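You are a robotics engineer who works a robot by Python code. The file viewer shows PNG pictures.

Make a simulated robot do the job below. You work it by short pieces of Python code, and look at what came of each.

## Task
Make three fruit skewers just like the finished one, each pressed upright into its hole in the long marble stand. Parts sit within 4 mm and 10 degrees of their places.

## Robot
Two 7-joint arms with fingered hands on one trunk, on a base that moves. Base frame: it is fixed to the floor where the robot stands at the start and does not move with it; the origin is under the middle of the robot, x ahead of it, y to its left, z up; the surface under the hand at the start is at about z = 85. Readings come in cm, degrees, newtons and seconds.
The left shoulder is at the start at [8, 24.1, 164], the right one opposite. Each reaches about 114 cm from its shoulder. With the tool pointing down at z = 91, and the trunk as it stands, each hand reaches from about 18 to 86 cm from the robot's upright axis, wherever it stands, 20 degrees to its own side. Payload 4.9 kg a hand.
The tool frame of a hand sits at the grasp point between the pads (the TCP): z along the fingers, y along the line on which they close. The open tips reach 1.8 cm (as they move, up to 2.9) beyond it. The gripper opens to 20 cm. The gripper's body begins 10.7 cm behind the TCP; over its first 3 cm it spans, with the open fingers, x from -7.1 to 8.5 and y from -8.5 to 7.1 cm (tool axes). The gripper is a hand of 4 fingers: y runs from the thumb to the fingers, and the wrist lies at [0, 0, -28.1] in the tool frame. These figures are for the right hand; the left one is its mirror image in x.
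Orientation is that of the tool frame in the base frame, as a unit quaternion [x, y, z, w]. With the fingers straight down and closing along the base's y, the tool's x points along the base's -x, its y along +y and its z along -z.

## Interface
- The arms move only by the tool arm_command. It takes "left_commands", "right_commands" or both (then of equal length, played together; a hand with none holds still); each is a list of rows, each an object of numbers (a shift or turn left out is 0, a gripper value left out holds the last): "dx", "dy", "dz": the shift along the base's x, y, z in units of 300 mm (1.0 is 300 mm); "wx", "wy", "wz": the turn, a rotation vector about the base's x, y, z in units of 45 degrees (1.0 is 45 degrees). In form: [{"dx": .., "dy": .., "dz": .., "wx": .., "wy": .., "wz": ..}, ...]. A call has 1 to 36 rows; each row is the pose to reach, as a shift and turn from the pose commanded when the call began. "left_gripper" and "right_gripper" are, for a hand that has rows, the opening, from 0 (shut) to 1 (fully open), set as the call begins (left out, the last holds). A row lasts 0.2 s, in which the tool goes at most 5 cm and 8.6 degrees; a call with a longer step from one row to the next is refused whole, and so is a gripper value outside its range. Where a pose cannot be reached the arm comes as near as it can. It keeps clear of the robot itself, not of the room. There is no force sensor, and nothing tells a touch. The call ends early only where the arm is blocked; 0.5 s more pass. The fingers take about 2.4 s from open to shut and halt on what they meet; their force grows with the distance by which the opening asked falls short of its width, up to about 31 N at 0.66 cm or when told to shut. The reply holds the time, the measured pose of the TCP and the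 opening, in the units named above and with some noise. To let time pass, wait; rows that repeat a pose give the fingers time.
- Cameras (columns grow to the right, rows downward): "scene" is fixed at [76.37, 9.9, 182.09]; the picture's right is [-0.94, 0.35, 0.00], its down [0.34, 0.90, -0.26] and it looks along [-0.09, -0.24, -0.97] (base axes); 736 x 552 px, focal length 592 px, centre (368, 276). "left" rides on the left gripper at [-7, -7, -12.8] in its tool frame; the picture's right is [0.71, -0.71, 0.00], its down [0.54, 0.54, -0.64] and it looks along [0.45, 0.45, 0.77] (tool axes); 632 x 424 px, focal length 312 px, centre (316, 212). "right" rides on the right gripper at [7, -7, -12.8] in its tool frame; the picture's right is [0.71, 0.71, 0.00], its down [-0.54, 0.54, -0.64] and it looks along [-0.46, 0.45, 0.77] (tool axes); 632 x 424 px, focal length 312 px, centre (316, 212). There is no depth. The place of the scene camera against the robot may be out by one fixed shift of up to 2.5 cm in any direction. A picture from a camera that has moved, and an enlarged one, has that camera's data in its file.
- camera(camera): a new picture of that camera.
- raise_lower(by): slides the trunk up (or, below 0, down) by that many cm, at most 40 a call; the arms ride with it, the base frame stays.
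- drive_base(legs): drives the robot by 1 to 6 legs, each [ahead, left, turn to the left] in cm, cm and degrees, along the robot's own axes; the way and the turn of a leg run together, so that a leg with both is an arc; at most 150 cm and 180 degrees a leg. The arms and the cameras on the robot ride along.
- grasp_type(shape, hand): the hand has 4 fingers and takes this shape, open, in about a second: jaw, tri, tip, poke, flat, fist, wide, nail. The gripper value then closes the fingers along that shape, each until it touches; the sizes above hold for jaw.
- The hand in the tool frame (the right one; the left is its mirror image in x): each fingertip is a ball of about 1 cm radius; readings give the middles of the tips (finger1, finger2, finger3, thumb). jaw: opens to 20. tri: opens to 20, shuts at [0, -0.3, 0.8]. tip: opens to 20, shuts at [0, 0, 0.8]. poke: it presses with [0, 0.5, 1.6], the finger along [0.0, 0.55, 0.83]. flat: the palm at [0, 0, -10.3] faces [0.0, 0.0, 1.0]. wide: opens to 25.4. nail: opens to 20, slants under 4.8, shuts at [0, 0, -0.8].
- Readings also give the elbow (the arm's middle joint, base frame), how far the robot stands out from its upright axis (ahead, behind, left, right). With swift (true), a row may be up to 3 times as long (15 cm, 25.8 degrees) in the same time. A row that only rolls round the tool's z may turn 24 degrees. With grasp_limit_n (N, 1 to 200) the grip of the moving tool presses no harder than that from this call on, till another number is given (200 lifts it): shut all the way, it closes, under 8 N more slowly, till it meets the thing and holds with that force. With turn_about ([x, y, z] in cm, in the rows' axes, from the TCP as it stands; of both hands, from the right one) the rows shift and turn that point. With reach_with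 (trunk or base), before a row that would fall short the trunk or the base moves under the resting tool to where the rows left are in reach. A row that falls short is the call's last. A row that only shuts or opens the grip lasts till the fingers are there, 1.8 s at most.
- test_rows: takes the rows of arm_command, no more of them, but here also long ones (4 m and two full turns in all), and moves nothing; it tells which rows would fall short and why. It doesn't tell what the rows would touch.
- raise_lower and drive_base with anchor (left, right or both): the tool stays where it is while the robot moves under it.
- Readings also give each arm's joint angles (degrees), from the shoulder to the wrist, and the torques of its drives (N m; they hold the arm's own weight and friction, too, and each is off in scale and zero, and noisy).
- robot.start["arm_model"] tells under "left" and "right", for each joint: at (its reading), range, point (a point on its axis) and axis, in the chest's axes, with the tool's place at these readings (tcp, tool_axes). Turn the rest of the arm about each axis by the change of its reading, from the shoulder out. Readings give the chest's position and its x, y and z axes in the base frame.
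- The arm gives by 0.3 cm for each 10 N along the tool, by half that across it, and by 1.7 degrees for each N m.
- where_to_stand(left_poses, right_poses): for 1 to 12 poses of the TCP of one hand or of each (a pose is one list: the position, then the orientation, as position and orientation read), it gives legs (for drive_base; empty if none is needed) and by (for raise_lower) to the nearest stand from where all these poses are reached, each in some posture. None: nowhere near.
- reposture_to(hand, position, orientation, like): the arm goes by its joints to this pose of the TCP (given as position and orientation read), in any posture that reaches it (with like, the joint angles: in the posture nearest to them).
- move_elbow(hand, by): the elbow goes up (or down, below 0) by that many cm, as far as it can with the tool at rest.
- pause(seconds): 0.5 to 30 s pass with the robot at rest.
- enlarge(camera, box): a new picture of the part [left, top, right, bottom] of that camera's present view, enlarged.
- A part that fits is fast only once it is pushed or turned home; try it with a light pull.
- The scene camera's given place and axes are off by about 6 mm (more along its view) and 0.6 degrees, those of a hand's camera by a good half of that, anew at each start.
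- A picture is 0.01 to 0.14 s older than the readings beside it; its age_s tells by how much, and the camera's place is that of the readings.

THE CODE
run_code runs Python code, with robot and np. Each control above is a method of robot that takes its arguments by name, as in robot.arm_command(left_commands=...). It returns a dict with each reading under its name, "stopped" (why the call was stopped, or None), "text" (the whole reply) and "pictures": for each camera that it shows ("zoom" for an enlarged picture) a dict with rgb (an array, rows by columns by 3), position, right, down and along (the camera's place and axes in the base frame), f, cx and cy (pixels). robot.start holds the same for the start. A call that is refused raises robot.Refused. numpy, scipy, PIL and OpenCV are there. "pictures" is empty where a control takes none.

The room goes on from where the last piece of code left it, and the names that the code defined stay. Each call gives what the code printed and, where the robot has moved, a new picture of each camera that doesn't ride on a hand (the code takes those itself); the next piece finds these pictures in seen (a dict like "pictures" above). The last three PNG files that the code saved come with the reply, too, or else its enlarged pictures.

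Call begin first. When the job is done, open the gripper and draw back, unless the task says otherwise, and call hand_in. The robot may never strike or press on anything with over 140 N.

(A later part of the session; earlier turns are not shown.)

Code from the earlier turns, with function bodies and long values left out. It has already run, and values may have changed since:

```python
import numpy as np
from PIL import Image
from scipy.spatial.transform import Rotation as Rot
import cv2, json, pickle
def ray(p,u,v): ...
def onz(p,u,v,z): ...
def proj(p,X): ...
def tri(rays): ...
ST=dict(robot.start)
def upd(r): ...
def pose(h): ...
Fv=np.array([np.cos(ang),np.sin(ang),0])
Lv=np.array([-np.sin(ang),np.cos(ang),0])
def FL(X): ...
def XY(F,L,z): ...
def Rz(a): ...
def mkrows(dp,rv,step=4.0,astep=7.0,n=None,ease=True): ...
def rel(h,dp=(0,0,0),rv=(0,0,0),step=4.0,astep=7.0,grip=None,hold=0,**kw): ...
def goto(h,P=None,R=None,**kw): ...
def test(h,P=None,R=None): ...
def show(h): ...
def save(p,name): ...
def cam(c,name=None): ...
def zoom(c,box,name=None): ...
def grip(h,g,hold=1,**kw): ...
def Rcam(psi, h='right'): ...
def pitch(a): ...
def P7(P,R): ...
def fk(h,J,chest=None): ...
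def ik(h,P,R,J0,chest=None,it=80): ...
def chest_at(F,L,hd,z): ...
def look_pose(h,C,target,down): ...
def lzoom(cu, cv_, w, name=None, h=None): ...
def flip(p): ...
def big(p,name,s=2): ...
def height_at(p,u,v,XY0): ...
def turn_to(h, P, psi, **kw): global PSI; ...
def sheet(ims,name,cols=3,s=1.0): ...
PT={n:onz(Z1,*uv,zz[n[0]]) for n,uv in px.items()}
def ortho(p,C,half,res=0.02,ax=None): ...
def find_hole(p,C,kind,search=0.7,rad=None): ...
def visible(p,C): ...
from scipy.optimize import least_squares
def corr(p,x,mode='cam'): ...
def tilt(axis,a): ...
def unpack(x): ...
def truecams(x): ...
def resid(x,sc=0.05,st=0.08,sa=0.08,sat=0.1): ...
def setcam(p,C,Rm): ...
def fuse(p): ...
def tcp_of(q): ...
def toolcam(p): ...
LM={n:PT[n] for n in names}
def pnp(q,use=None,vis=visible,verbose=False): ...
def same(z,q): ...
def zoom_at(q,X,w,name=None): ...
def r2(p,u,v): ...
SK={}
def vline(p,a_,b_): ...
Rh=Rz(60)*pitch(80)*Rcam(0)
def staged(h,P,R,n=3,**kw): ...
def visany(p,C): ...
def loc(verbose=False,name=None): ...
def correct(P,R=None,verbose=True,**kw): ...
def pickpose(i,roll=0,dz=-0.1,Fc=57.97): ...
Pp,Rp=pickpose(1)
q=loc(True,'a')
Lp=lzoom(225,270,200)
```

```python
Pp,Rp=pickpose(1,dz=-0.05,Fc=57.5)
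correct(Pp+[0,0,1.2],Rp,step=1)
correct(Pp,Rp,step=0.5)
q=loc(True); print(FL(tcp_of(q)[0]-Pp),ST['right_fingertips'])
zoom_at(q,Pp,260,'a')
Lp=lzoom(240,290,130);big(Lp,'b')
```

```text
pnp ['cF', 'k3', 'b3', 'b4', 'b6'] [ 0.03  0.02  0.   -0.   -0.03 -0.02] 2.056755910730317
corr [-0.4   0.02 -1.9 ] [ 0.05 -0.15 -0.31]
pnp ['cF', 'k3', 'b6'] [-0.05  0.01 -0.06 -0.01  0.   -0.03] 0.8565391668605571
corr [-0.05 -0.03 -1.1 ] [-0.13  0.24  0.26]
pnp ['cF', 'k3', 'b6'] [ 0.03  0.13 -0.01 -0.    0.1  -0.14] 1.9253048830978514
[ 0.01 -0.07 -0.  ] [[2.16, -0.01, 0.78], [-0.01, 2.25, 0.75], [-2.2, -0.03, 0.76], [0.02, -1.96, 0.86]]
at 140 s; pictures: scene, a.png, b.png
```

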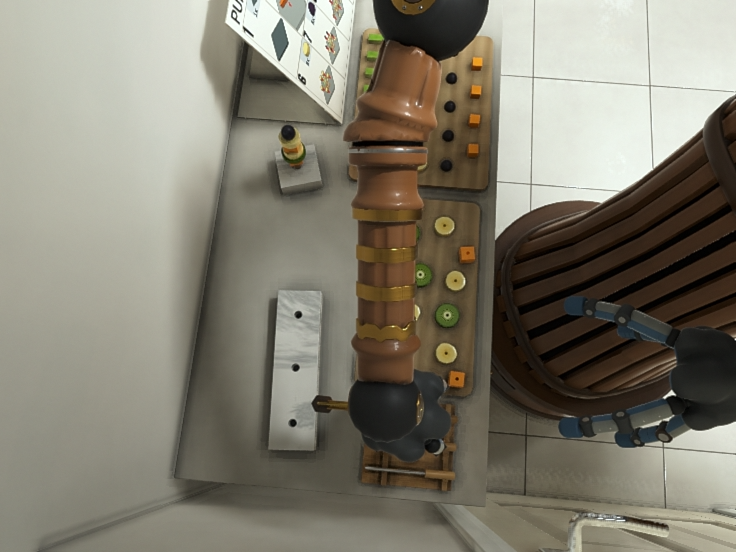

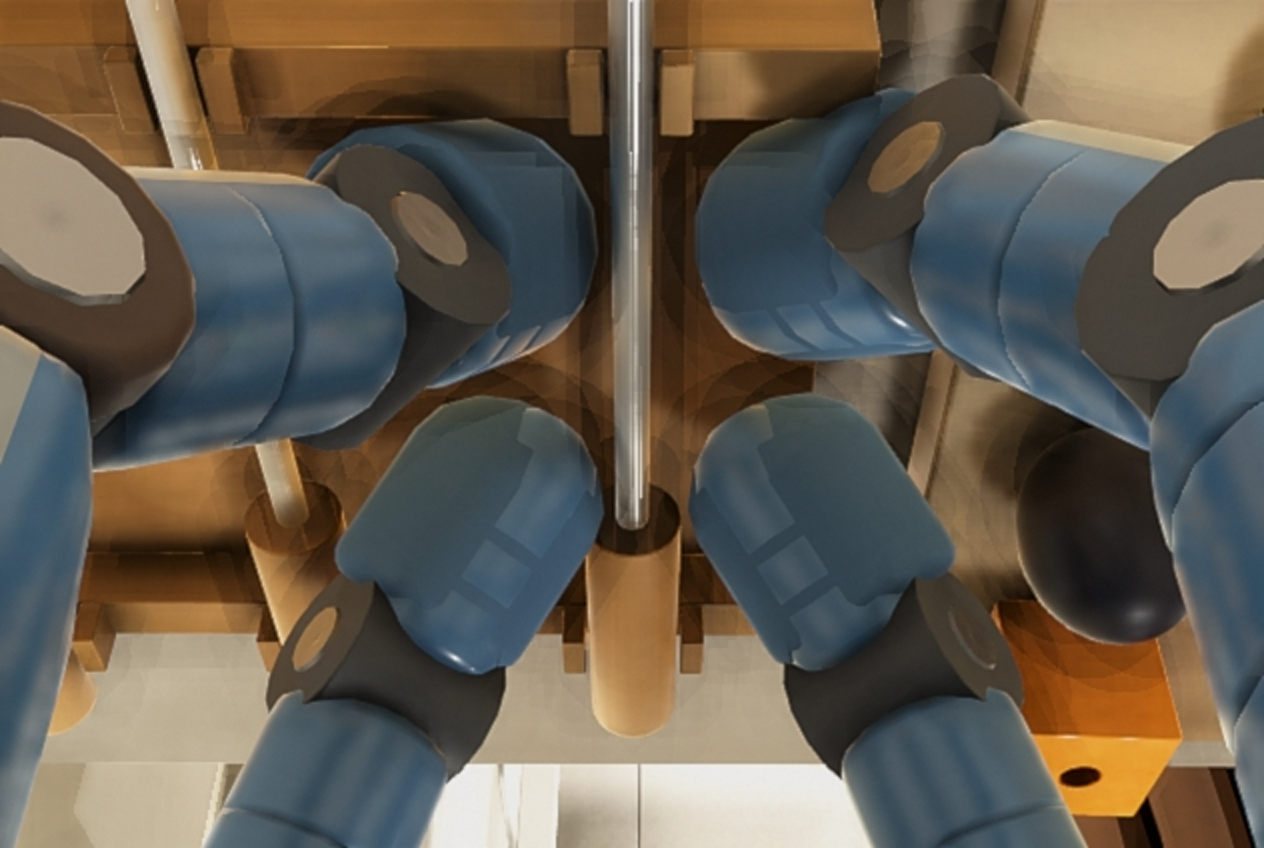

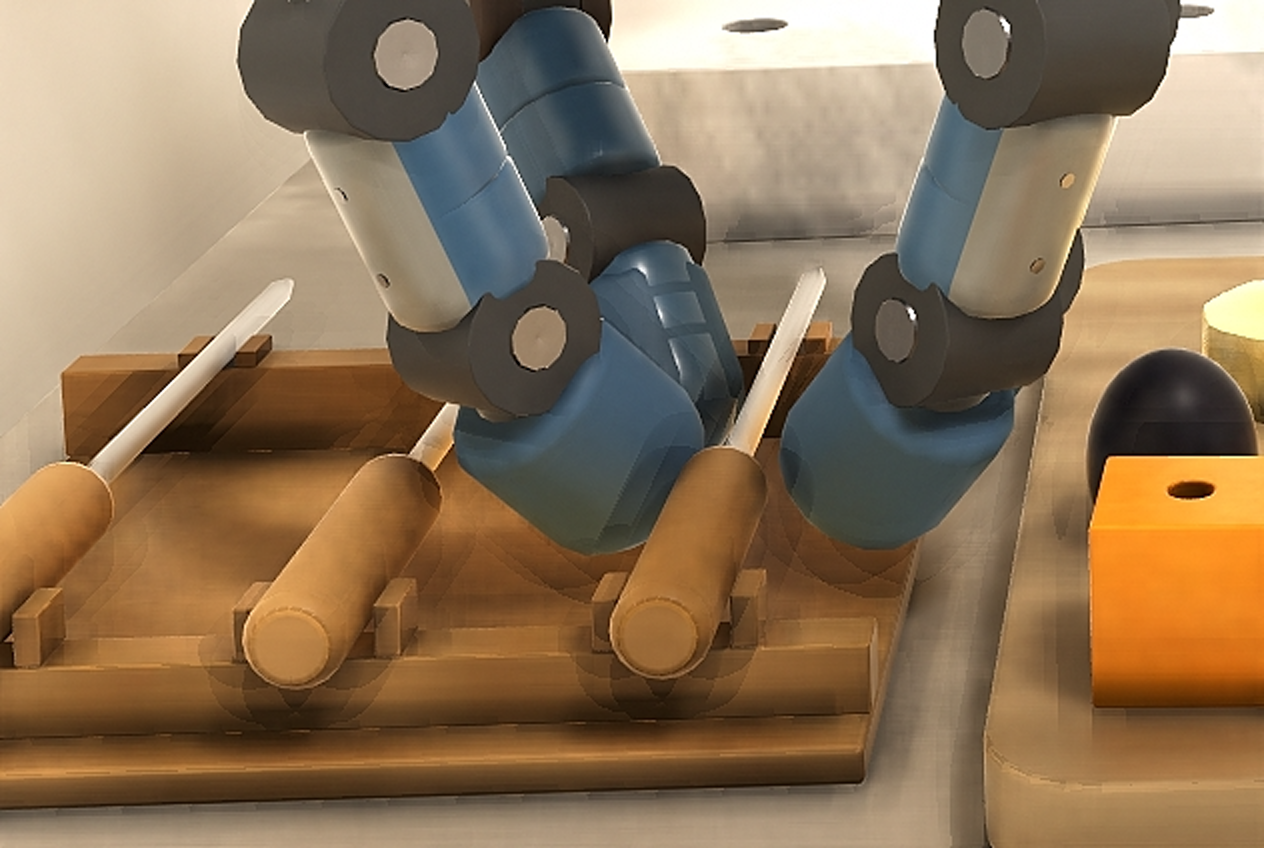

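```python
rel('right',0.13*Lv,hold=1)
r=grip('right',0.0,hold=6,grasp_limit_n=12)
print(ST['right_width'],ST['right_fingertips']); print(r['text'][-400:])
q=loc(True); print(FL(tcp_of(q)[0]-Pp))
zoom_at(q,Pp,300,'a')
Lp=lzoom(240,290,130);big(Lp,'b')
```

```text
0.74 [[1.34, 0.12, 0.67], [0.05, 1.19, 0.75], [-1.29, -0.14, 0.7], [0.04, -1.19, 0.76]]
 [-0.12, 29.53, 18.3, 3.32, 0.18, -0.02, -0.08]
right_elbow: [55.78, -25.47, 134.6]
right joints allow a turn about the tool's z of: [320.0, -30.0]
trunk travel left (down, up): [-58.7, 25.3]
robot x, y, heading: [10.33, -0.32, -3.0]
stands out: [72.0, 33.7, 32.4, 32.2]
chest position: [10.35, -0.15, 156.87]
chest axes: [[0.9985, -0.0547, -0.0021], [0.0547, 0.9985, -0.0008], [0.0021, 0.0007, 1.0]]
pnp ['cF', 'k3', 'b6'] [ 0.03  0.03  0.03 -0.04  0.02 -0.02] 0.7389710381937675
[0.02 0.01 0.04]
at 142 s; pictures: scene, a.png, b.png
```

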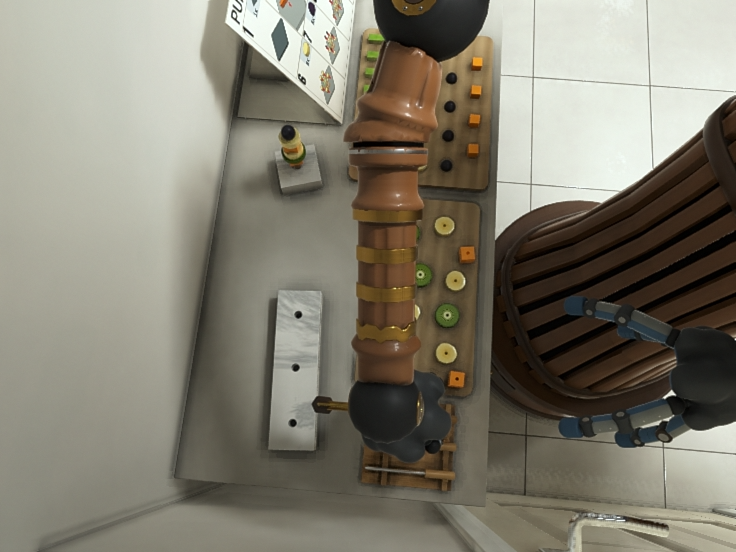

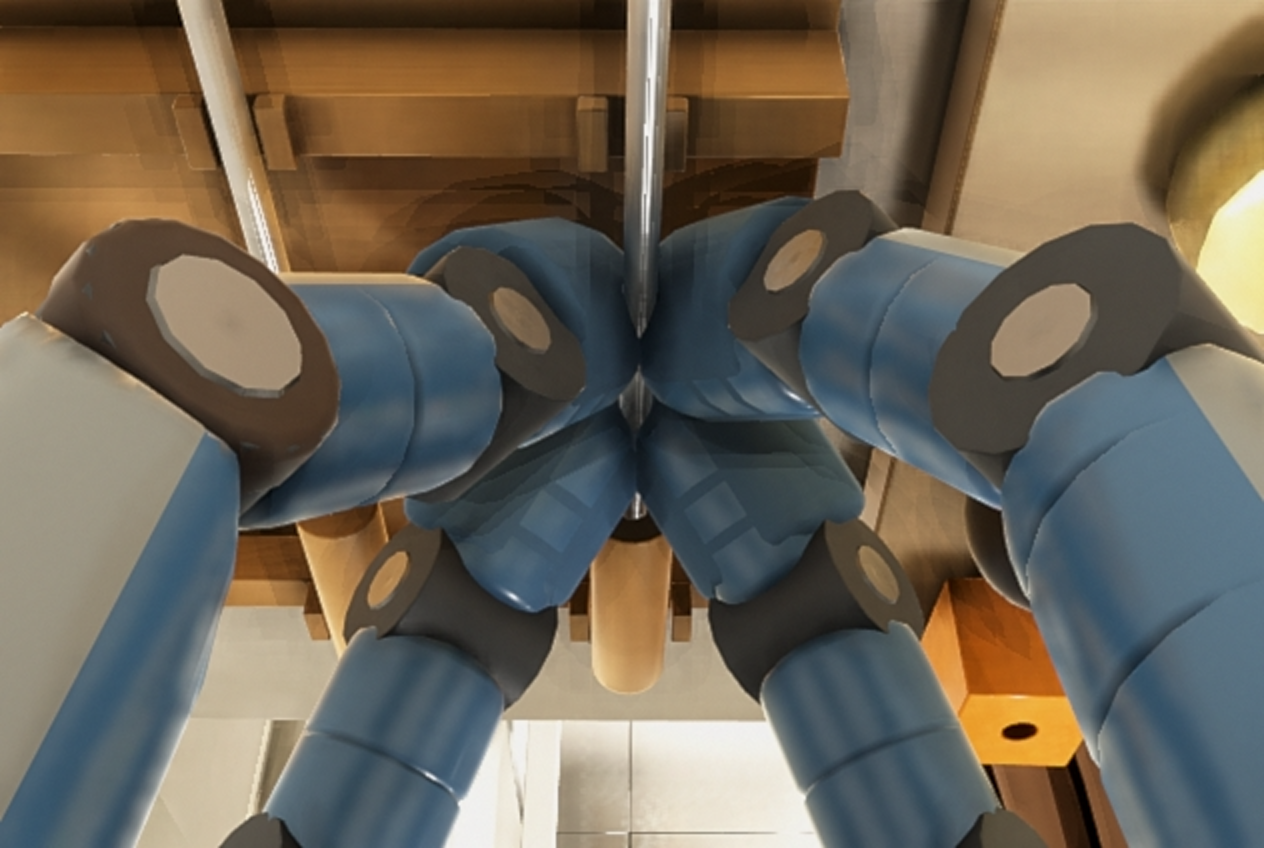

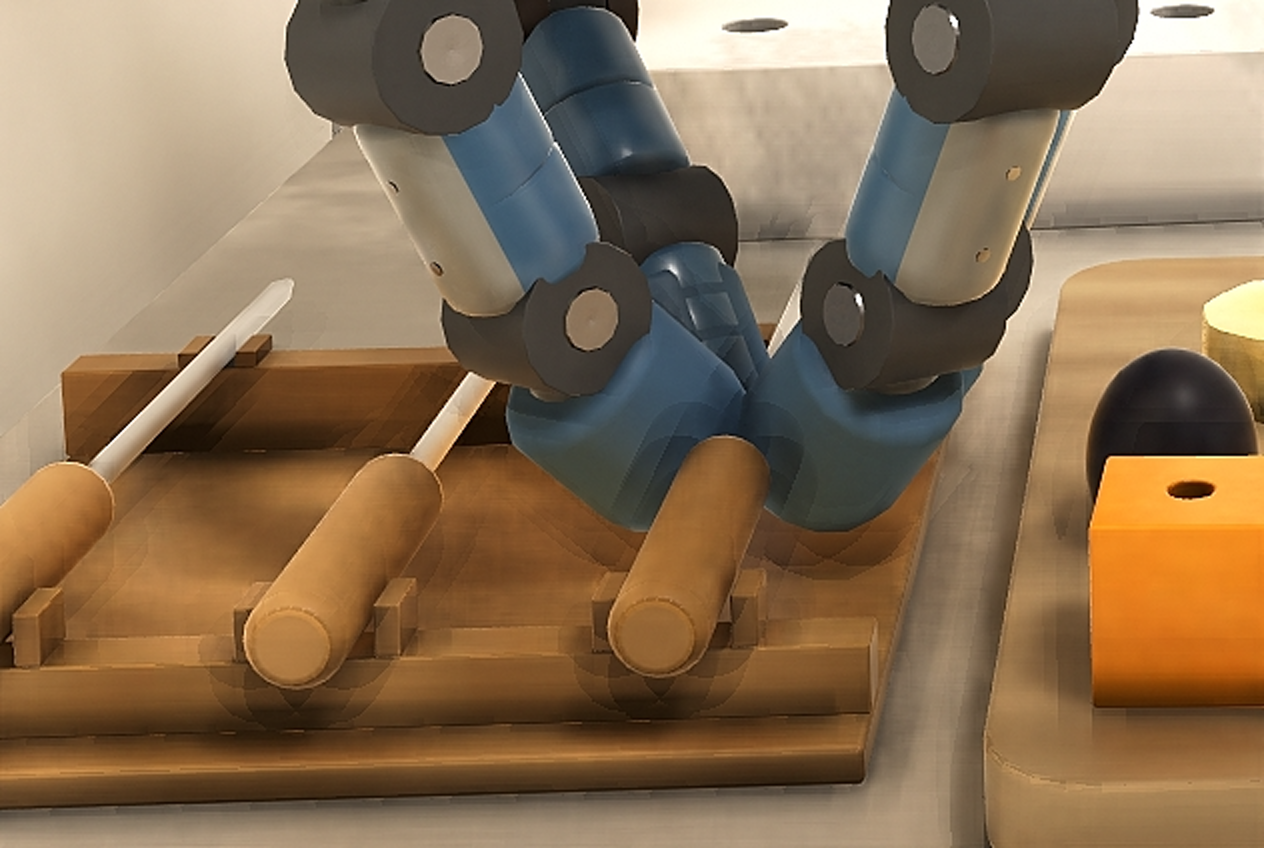

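```python
rel('right',(0,0,2),step=0.5,hold=2)
print(ST['right_width'],ST['right_fingertips'])
q=loc(True,'a')
Lp=lzoom(240,280,130);big(Lp,'b')
```

```text
0.74 [[1.2, 0.13, 0.68], [0.05, 1.19, 0.75], [-1.29, -0.14, 0.7], [0.04, -1.19, 0.76]]
pnp ['cF', 'k3', 'b6'] [ 0.05  0.08 -0.03 -0.02  0.01 -0.01] 0.8892094963607633
at 144 s; pictures: scene, a.png, b.png
```

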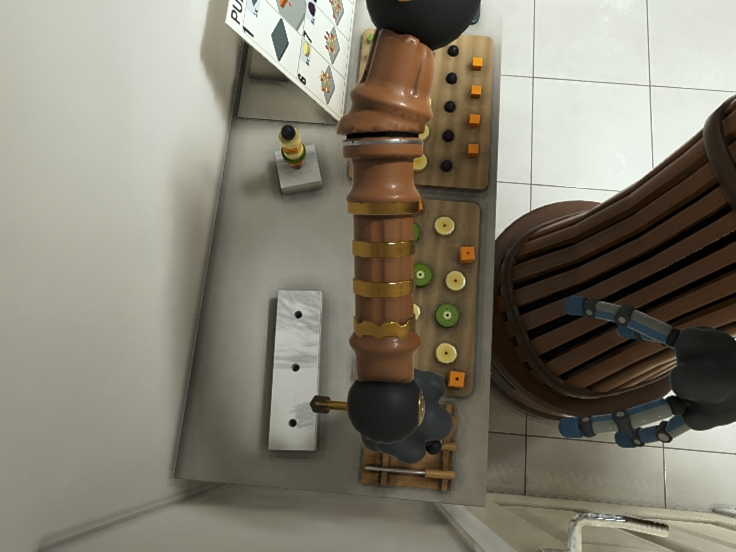

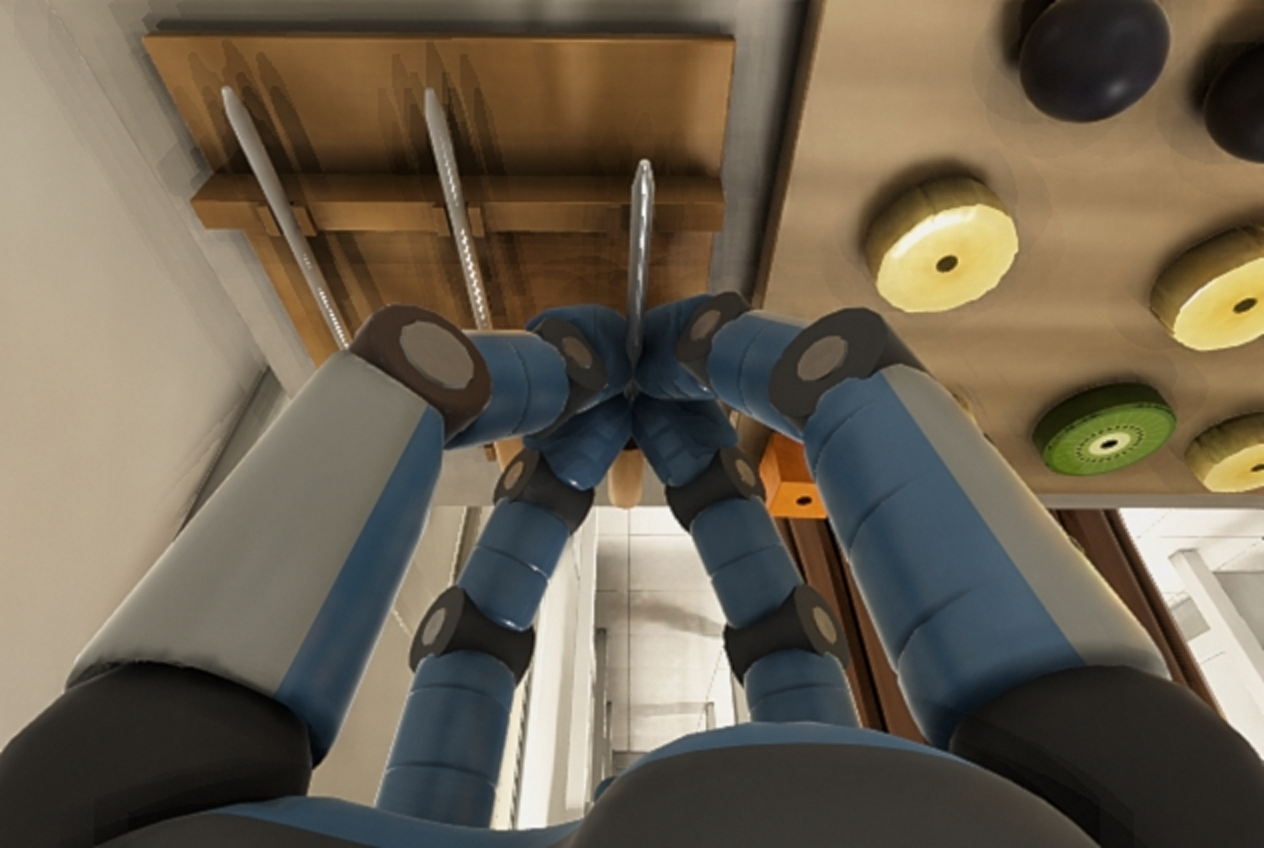

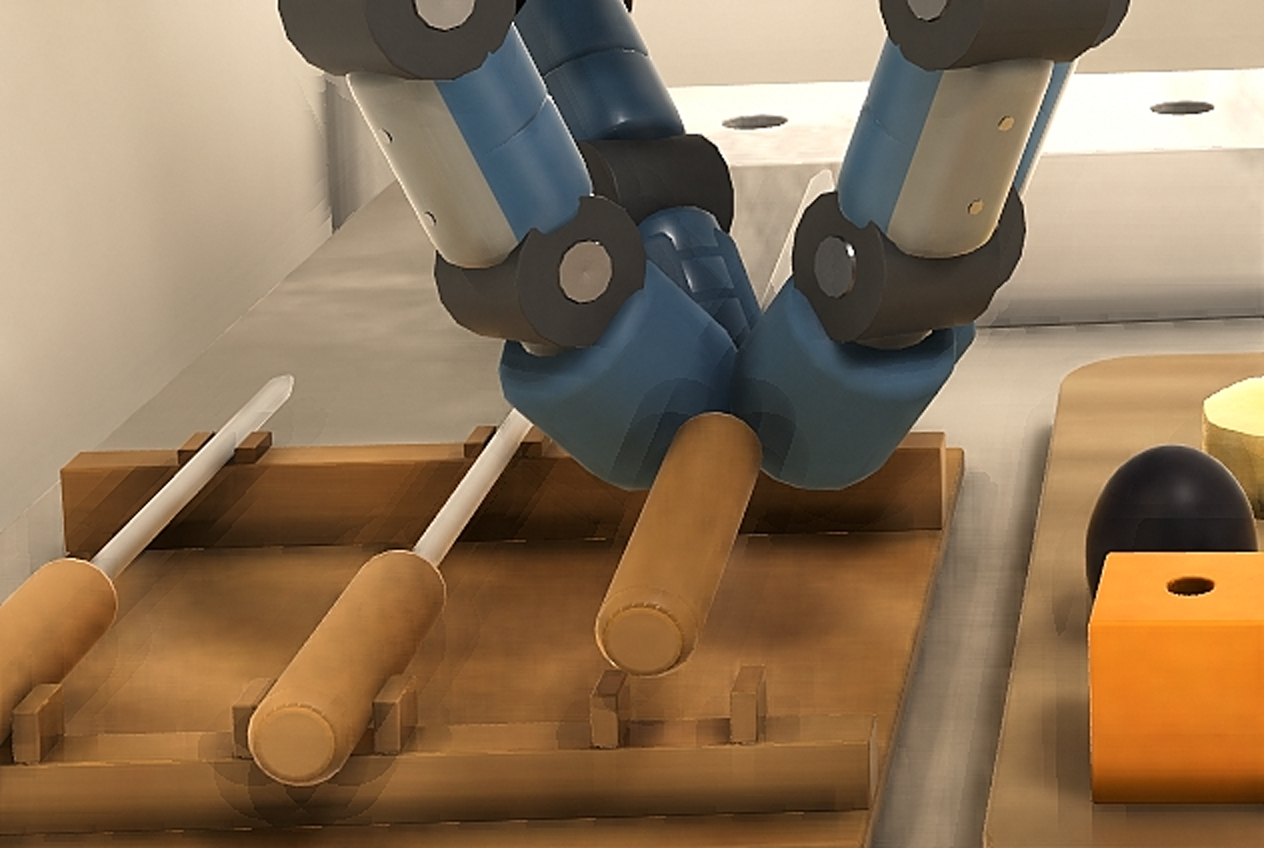

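```python
qa=loc(); za=zoom_at(qa,tcp_of(qa)[0],300)
upd(robot.pause(seconds=4))
qb=loc(); zb=zoom_at(qb,tcp_of(qb)[0],300)
za=zoom('right',[166,60,466,261]); 
sheet([qa,qb],'a',2)
print(np.abs(qa['rgb'].astype(float)-qb['rgb'])[70:260,300:340].mean())
# left camera calibration by landmarks
Lz=[lzoom(330,285,140),lzoom(460,285,140),lzoom(295,250,140)]
rowsim=[];LO=[]
for k,zq in enumerate(Lz):
    for n,C in LM.items():
        u,v=proj(zq,C)
        if not(25<u<607 and 20<v<404): continue
        Pp_,s_,rms,rad,im=find_hole(zq,C,n[0],search=1.2 if n[0]=='h' else 0.9,rad=0.63 if n[0]=='h' else 0.25)
        ok=s_>0.1 and rms<0.05
        im=cv2.resize(im,(120,120));cv2.putText(im,f'{k}{n}',(2,12),0,0.45,(0,0,255) if ok else (255,0,0),1);rowsim.append(im)
        if ok: LO.append((k,n,proj(zq,Pp_)))
while len(rowsim)%10: rowsim.append(np.zeros((120,120,3),np.uint8))
Image.fromarray(np.vstack([np.hstack(rowsim[i:i+10]) for i in range(0,len(rowsim),10)])).save('b.png')
```

```text
5.496447368421053
at 148 s; pictures: scene, a.png, b.png
```

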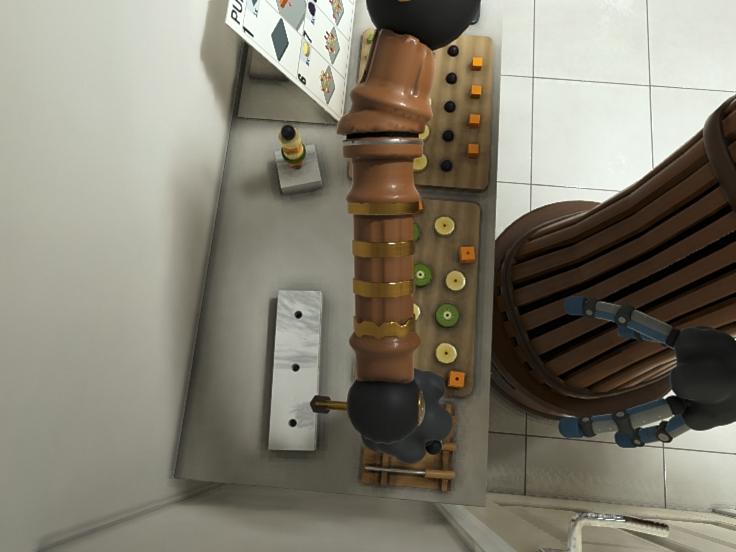

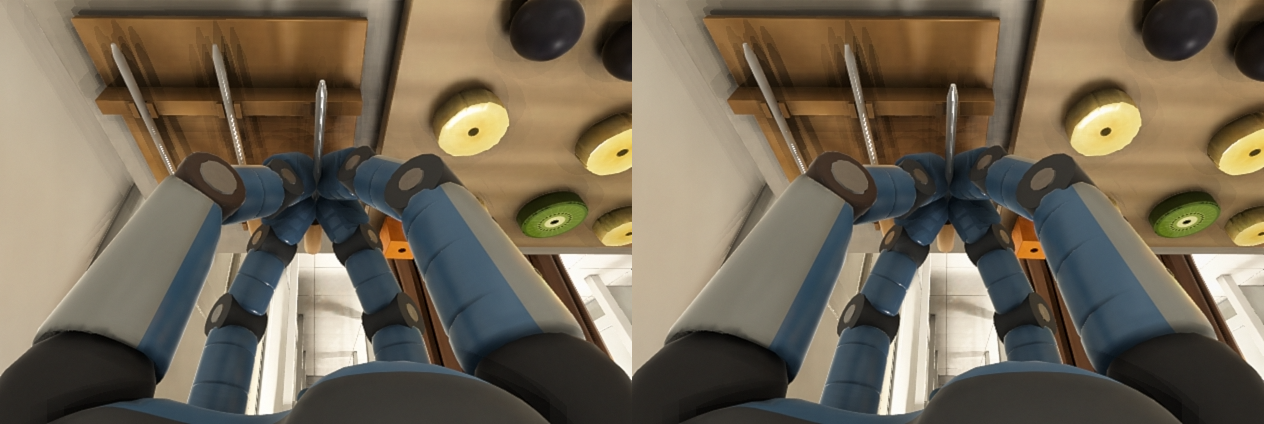

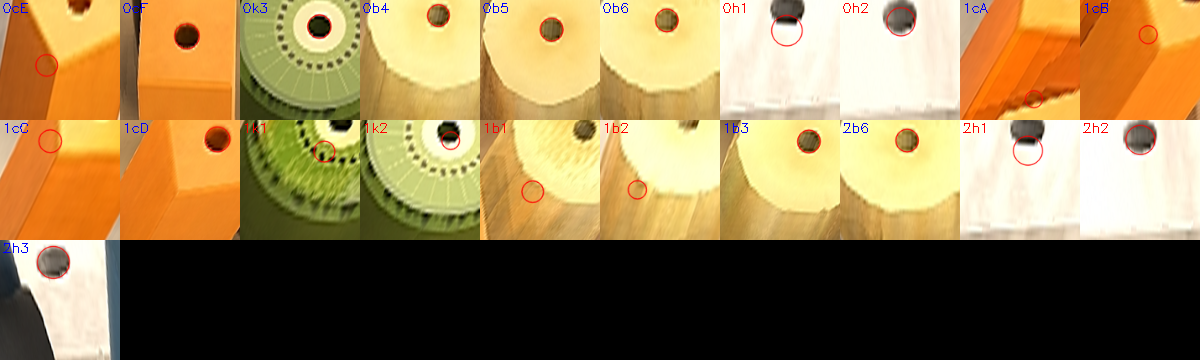

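```python
def lfit(views,obs,x0=np.zeros(6)):
    base=views[0];Rc=np.array([base['right'],base['down'],base['along']]).T
    mk=lambda x,z:setcam(z,base['position']+x[:3],Rc@cv2.Rodrigues(np.radians(x[3:]))[0])
    s=least_squares(lambda x:np.concatenate([(proj(mk(x,views[k]),LM[n])-uv)/0.7 for k,n,uv in obs]+[x[:3]/0.4,x[3:]/0.4]),x0,loss='soft_l1')
    return s,mk
s_,mk=lfit(Lz,LO)
LO=[]
for k,zq in enumerate(Lz):
    zq=mk(s_.x,zq)
    for n,C in LM.items():
        u,v=proj(zq,C)
        if not(25<u<607 and 20<v<404): continue
        Pp_,sc_,rms,rad,im=find_hole(zq,C,n[0],search=0.5,rad=0.63 if n[0]=='h' else 0.25)
        if sc_>0.1 and rms<0.05: LO.append((k,n,proj(zq,Pp_)))
s_,mk=lfit(Lz,LO,s_.x);print(len(LO),s_.x,np.abs(s_.fun[:-6]).max(),s_.fun[:-6].std())
LC=mk(s_.x,Lz[0])
def lz(X,w,name=None):
    b=dict(LC);b.update(f=311.7,cx=316,cy=212)
    u,v=proj(b,X); z=same(lzoom(u,v,w),LC)
    if name: big(z,name)
    return z
def skewer_pitch(u,v,d=6.83,G=np.array([0,0,0.8])):
    o,dd=ray(dict(toolcam(qb)),u,v)
    b=(o-G)@dd;c=(o-G)@(o-G)-d*d;t=-b-np.sqrt(b*b-c),-b+np.sqrt(b*b-c)
    return [(o+dd*k-G)/d for k in t]
for uv in [(322,80),(321,84)]:
    for e in skewer_pitch(*uv): print(e,np.degrees(np.arcsin(-e[2])))
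```

```text
20 [ 0.46  0.12 -0.28 -0.18  0.29  0.28] 24.358739383149477 5.70252190448822
[ 0.7  -0.64 -0.32] 18.637888873998005
[ 0.47 -0.39  0.79] -52.21285046980416
[ 0.69 -0.64 -0.35] 20.46818170044689
[ 0.44 -0.36  0.82] -55.33798980249274
at 148 s; pictures: none, as the robot has not moved
```

```python
def upright(phi,yaw): return Rz(yaw)*pitch(90-phi)*Rcam(0)
def path(h,ways,step=4.0,astep=7.5,hold=0,**kw):
    # several waypoints in one call
    p0,q0=pose(h);rows=[];pa,qa=p0,q0
    for P,R in ways:
        R=qa if R is None else R; P=pa if P is None else np.asarray(P,float)
        rv=(R*qa.inv()).as_rotvec()
        n=max(1,int(np.ceil(max(np.linalg.norm(P-pa)/step,np.degrees(np.linalg.norm(rv))/astep))))
        for i in range(1,n+1):
            a=(pa+(P-pa)*i/n-p0)/30;w=np.degrees((Rot.from_rotvec(rv*i/n)*qa*q0.inv()).as_rotvec())/45
            rows.append(dict(dx=float(a[0]),dy=float(a[1]),dz=float(a[2]),wx=float(w[0]),wy=float(w[1]),wz=float(w[2])))
        pa,qa=P,R
    rows+=[rows[-1]]*hold
    if kw.pop('dry',False): return robot.test_rows(**{h+'_commands':rows})
    return upd(robot.arm_command(**{h+'_commands':rows},**kw))
Ru=upright(23,30); G=PT['h3']+[0,0,8.7]; Pu=G-0.8*Ru.apply([0,0,1])
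p0,q0=pose('right')
ways=[(p0+[0,0,9],None),(Pu+[0,0,2.5],Ru),(Pu,Ru)]
print(path('right',ways,dry=True)['text'][:200])
r=path('right',ways);show('right');print(ST['t'],ST['right_fingertips'])
q=loc(True,'a')
La=lz(G,130,'b')
Sa=zoom('scene',[240,350,400,470],'c')
```

```text
every row is in reach
right fingertips at the last pose, as now bent (base frame): [[86.9, 3.7, 98.0], [86.3, 3.6, 96.4], [86.1, 5.3, 96.5], [86.7, 5.3, 98.0]]
right pos [85.66  4.42 97.51] FL [75.2  41.26 97.51] x [ 0.33 -0.69  0.65] y [-0.23 -0.72 -0.65] z [ 0.92  0.07 -0.39] w 0.81 elbowFL [ 62.92  -1.42 135.87] J [6.9, 65.6, -129.5, 82.6, -9.2, -73.3, -99.3]
151.1 [[0.73, -0.16, 0.38], [0.0, 0.82, 0.57], [-0.85, 0.42, 0.46], [-0.07, -0.99, 0.61]]
at 151 s; pictures: scene, a.png, b.png, c.png
```

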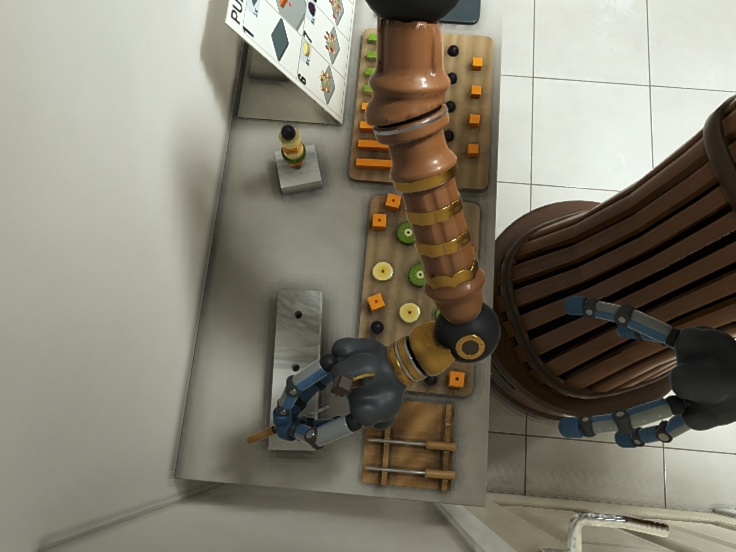

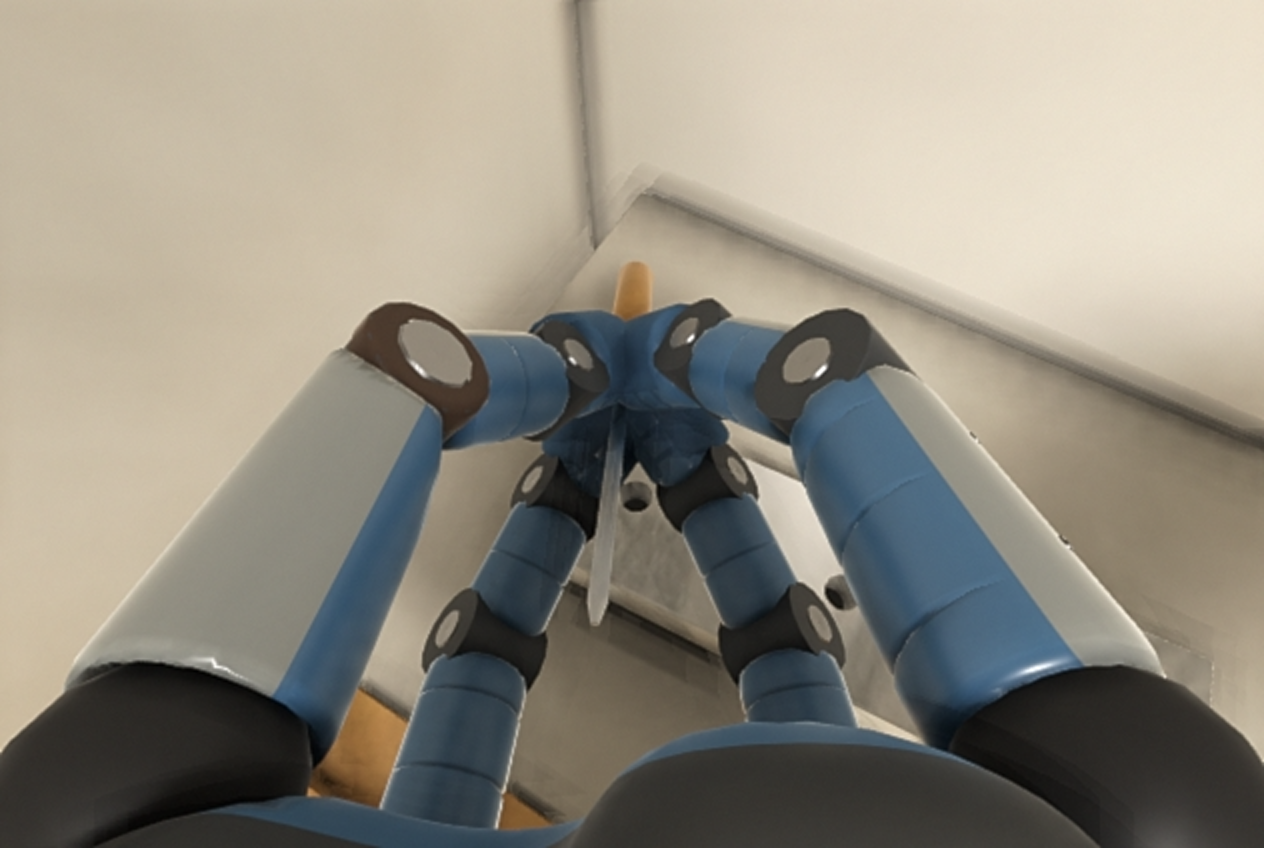

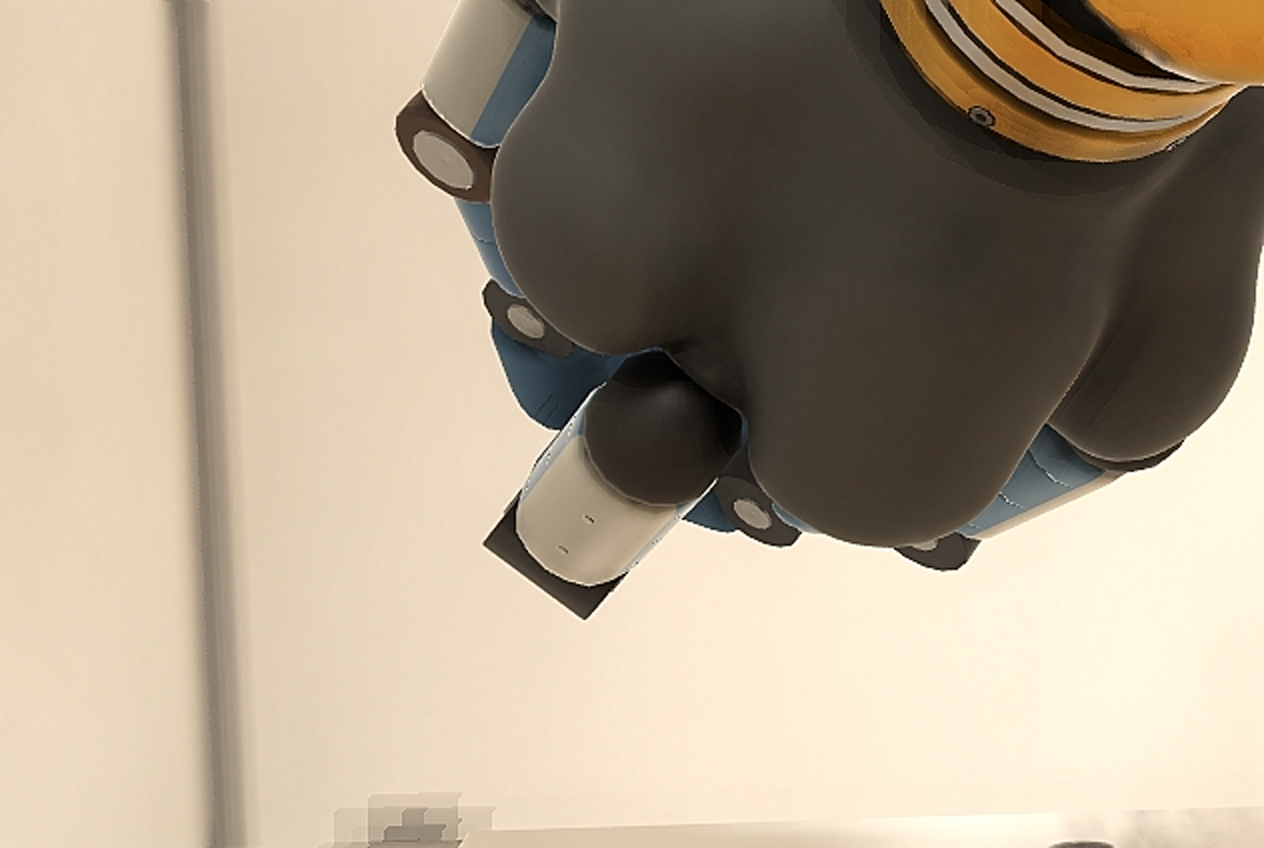

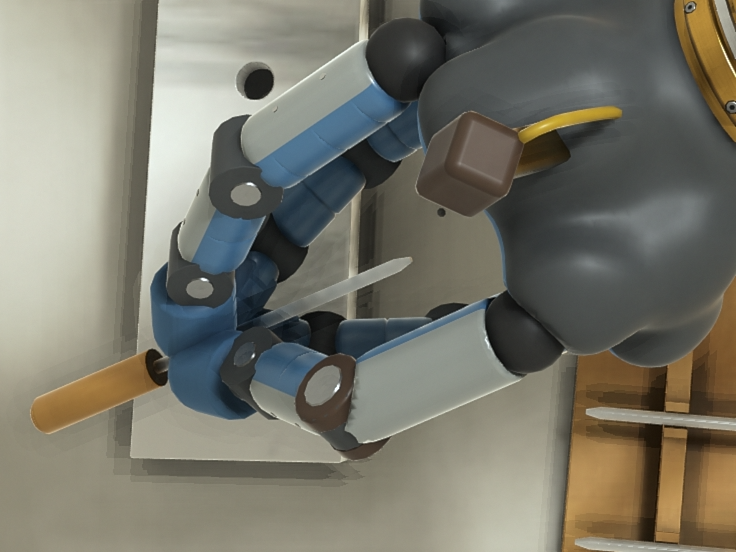

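```python
Rv=Rcam(-90); Pv=PT['h3']+[0,0,10.5]
p0,q0=pose('right')
ways=[(Pv+[0,0,1]-1.5*Lv,Rz(-20)*pitch(30)*Rcam(0)),(Pv,Rv)]
print(path('right',ways,dry=True)['text'][:200])
r=path('right',ways,astep=6,hold=1);show('right');print(ST['t'],ST['right_fingertips'],ST['right_width']);PSI=-90
q=loc(True,'a')
La=lz(PT['h3']+[0,0,7],170,'b')
```

```text
every row is in reach
right fingertips at the last pose, as now bent (base frame): [[86.2, 4.0, 98.5], [86.5, 5.1, 98.3], [87.5, 5.1, 98.4], [87.1, 3.4, 98.3]]
right pos [86.8   4.37 98.92] FL [76.25 41.71 98.92] x [-0.94 -0.33  0.  ] y [-0.33  0.94  0.  ] z [-0. -0. -1.] w 0.76 elbowFL [ 59.25   4.29 133.99] J [-1.4, 56.9, -68.1, 50.9, 51.5, -84.1, -64.8]
156.4 [[0.73, -0.16, 0.38], [0.0, 0.82, 0.57], [-0.99, 0.52, 0.58], [-0.07, -0.99, 0.61]] 0.76
pnp ['h3'] [-0.02  0.02  0.01 -0.    0.01  0.  ] 0.08984114288921319
at 156 s; pictures: scene, a.png, b.png
```

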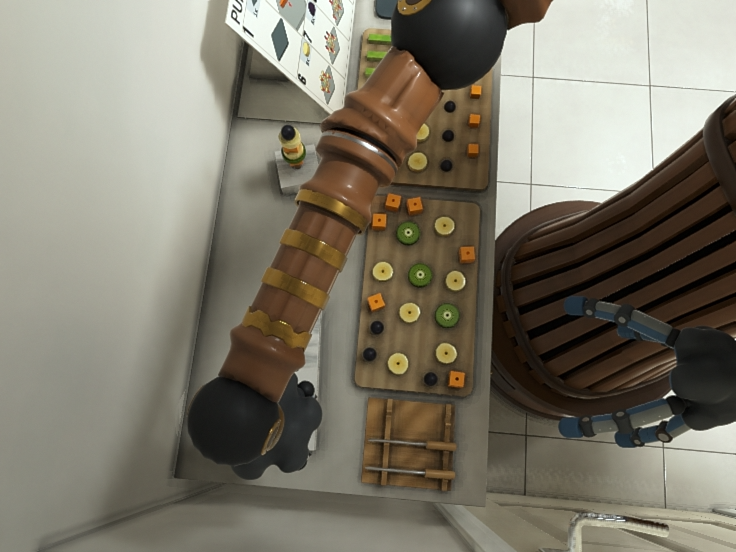

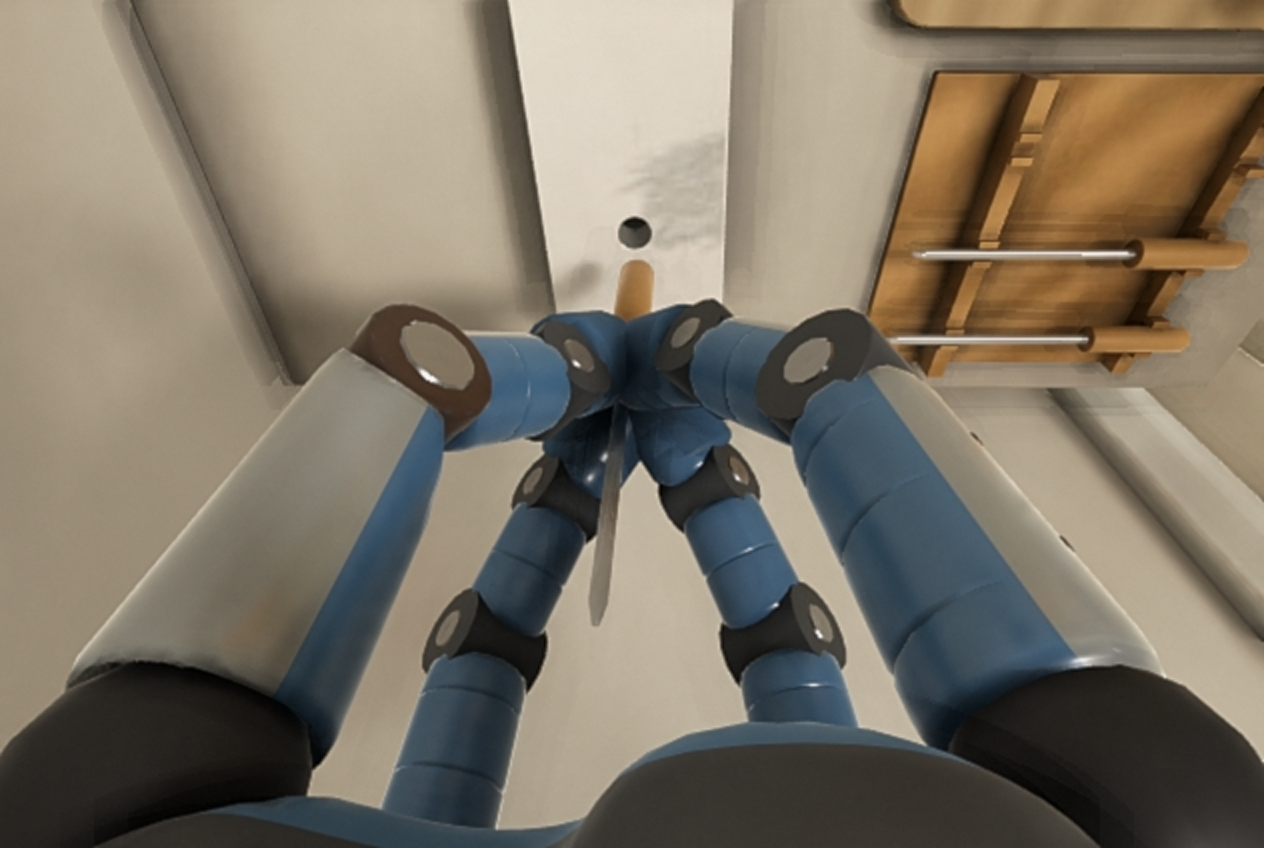

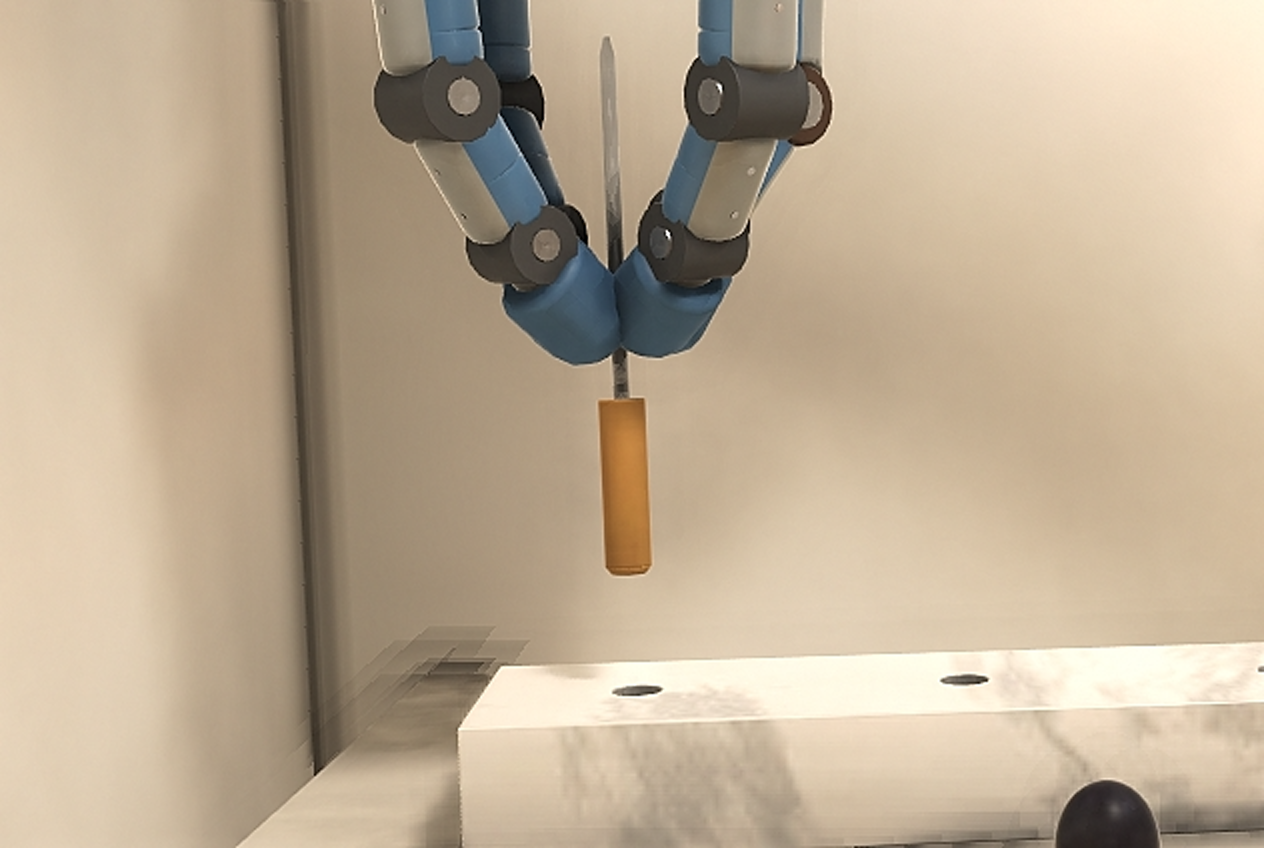

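```python
def lcal(show_=False):
    global LC
    Lz=[lzoom(330,285,140),lzoom(460,285,140),lzoom(295,250,140)]
    x=np.zeros(6)
    base=same(Lz[0],LC); Lz=[same(z,LC) for z in Lz]
    for it in range(2):
        LO=[];rowsim=[]
        s_,mk=lfit(Lz,[],x) if False else (None,None)
        Rc=np.array([LC['right'],LC['down'],LC['along']]).T
        for k,zq in enumerate(Lz):
            zq=setcam(zq,LC['position']+x[:3],Rc@cv2.Rodrigues(np.radians(x[3:]))[0])
            for n,C in LM.items():
                u,v=proj(zq,C)
                if not(25<u<607 and 20<v<404): continue
                Pp_,sc_,rms,rad,im=find_hole(zq,C,n[0],search=0.8 if it==0 else 0.4,rad=0.63 if n[0]=='h' else 0.25)
                ok=sc_>0.15 and rms<0.04
                im=cv2.resize(im,(120,120));cv2.putText(im,f'{k}{n}',(2,12),0,0.45,(0,0,255) if ok else (255,0,0),1);rowsim.append(im)
                if ok: LO.append((k,n,proj(zq,Pp_)))
        s_,mk=lfit(Lz,LO,x);x=s_.x
    if show_:
        while len(rowsim)%10: rowsim.append(np.zeros((120,120,3),np.uint8))
        Image.fromarray(np.vstack([np.hstack(rowsim[i:i+10]) for i in range(0,len(rowsim),10)])).save('b.png')
        for (k,n,uv),e in zip(LO,s_.fun[:-6].reshape(-1,2)): print(k,n,e*0.7)
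    print('left fit',len(LO),x,np.median(np.abs(s_.fun[:-6]))*0.7)
    LC=mk(x,Lz[0])
lcal(True)
```

```text
0 cE [-0.02 -0.44]
0 cF [ 0.53 -0.52]
0 k3 [ 0.04 -0.12]
0 b4 [-0.13 -0.12]
0 b5 [0.07 0.51]
0 b6 [0.03 0.11]
0 h1 [ 0.04 -0.12]
0 h2 [-0.22  0.04]
1 cA [0.4 0.2]
1 cB [0.35 0.13]
1 cC [ 0.18 -0.11]
1 cD [-0.41 -0.26]
1 k1 [-0.04 -0.05]
1 k2 [-0.12  0.  ]
1 b1 [-0.02  0.11]
1 b2 [-0.11 -0.05]
1 b3 [-0.23  0.36]
2 b6 [0.01 0.13]
2 h1 [ 0.08 -0.1 ]
2 h2 [-0.27  0.04]
2 h3 [-0.14  0.27]
left fit 21 [ 0.01  0.02  0.06 -0.06  0.05  0.05] 0.12149089741922126
at 156 s; pictures: b.png
```

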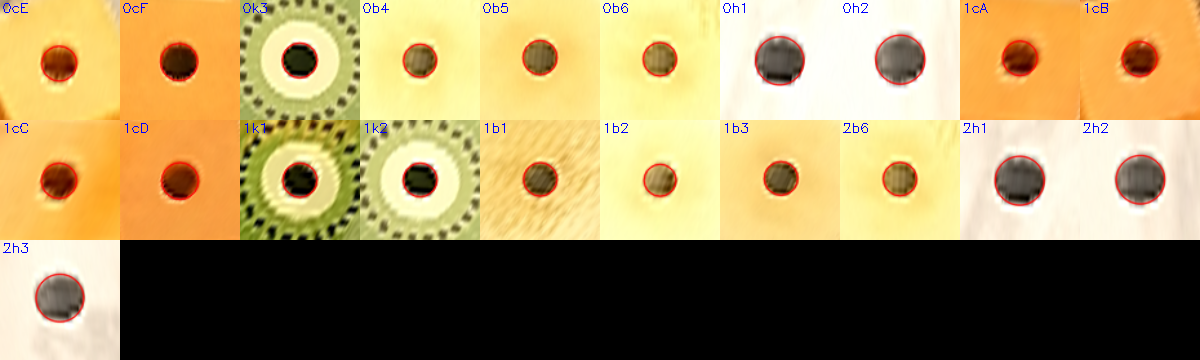

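```python
q=loc()
Ra=zoom_at(q,PT['h3']+[0,0,2],100)
Rb=same(zoom('right',[250,250,350,317]),q)
La=lz(PT['h3']+[0,0,3],70)
Lb=lz(PT['h3']+[0,0,14.5],70)
sheet([Ra,Rb,La,Lb],'a',2)
```

```text
at 156 s; pictures: a.png
```

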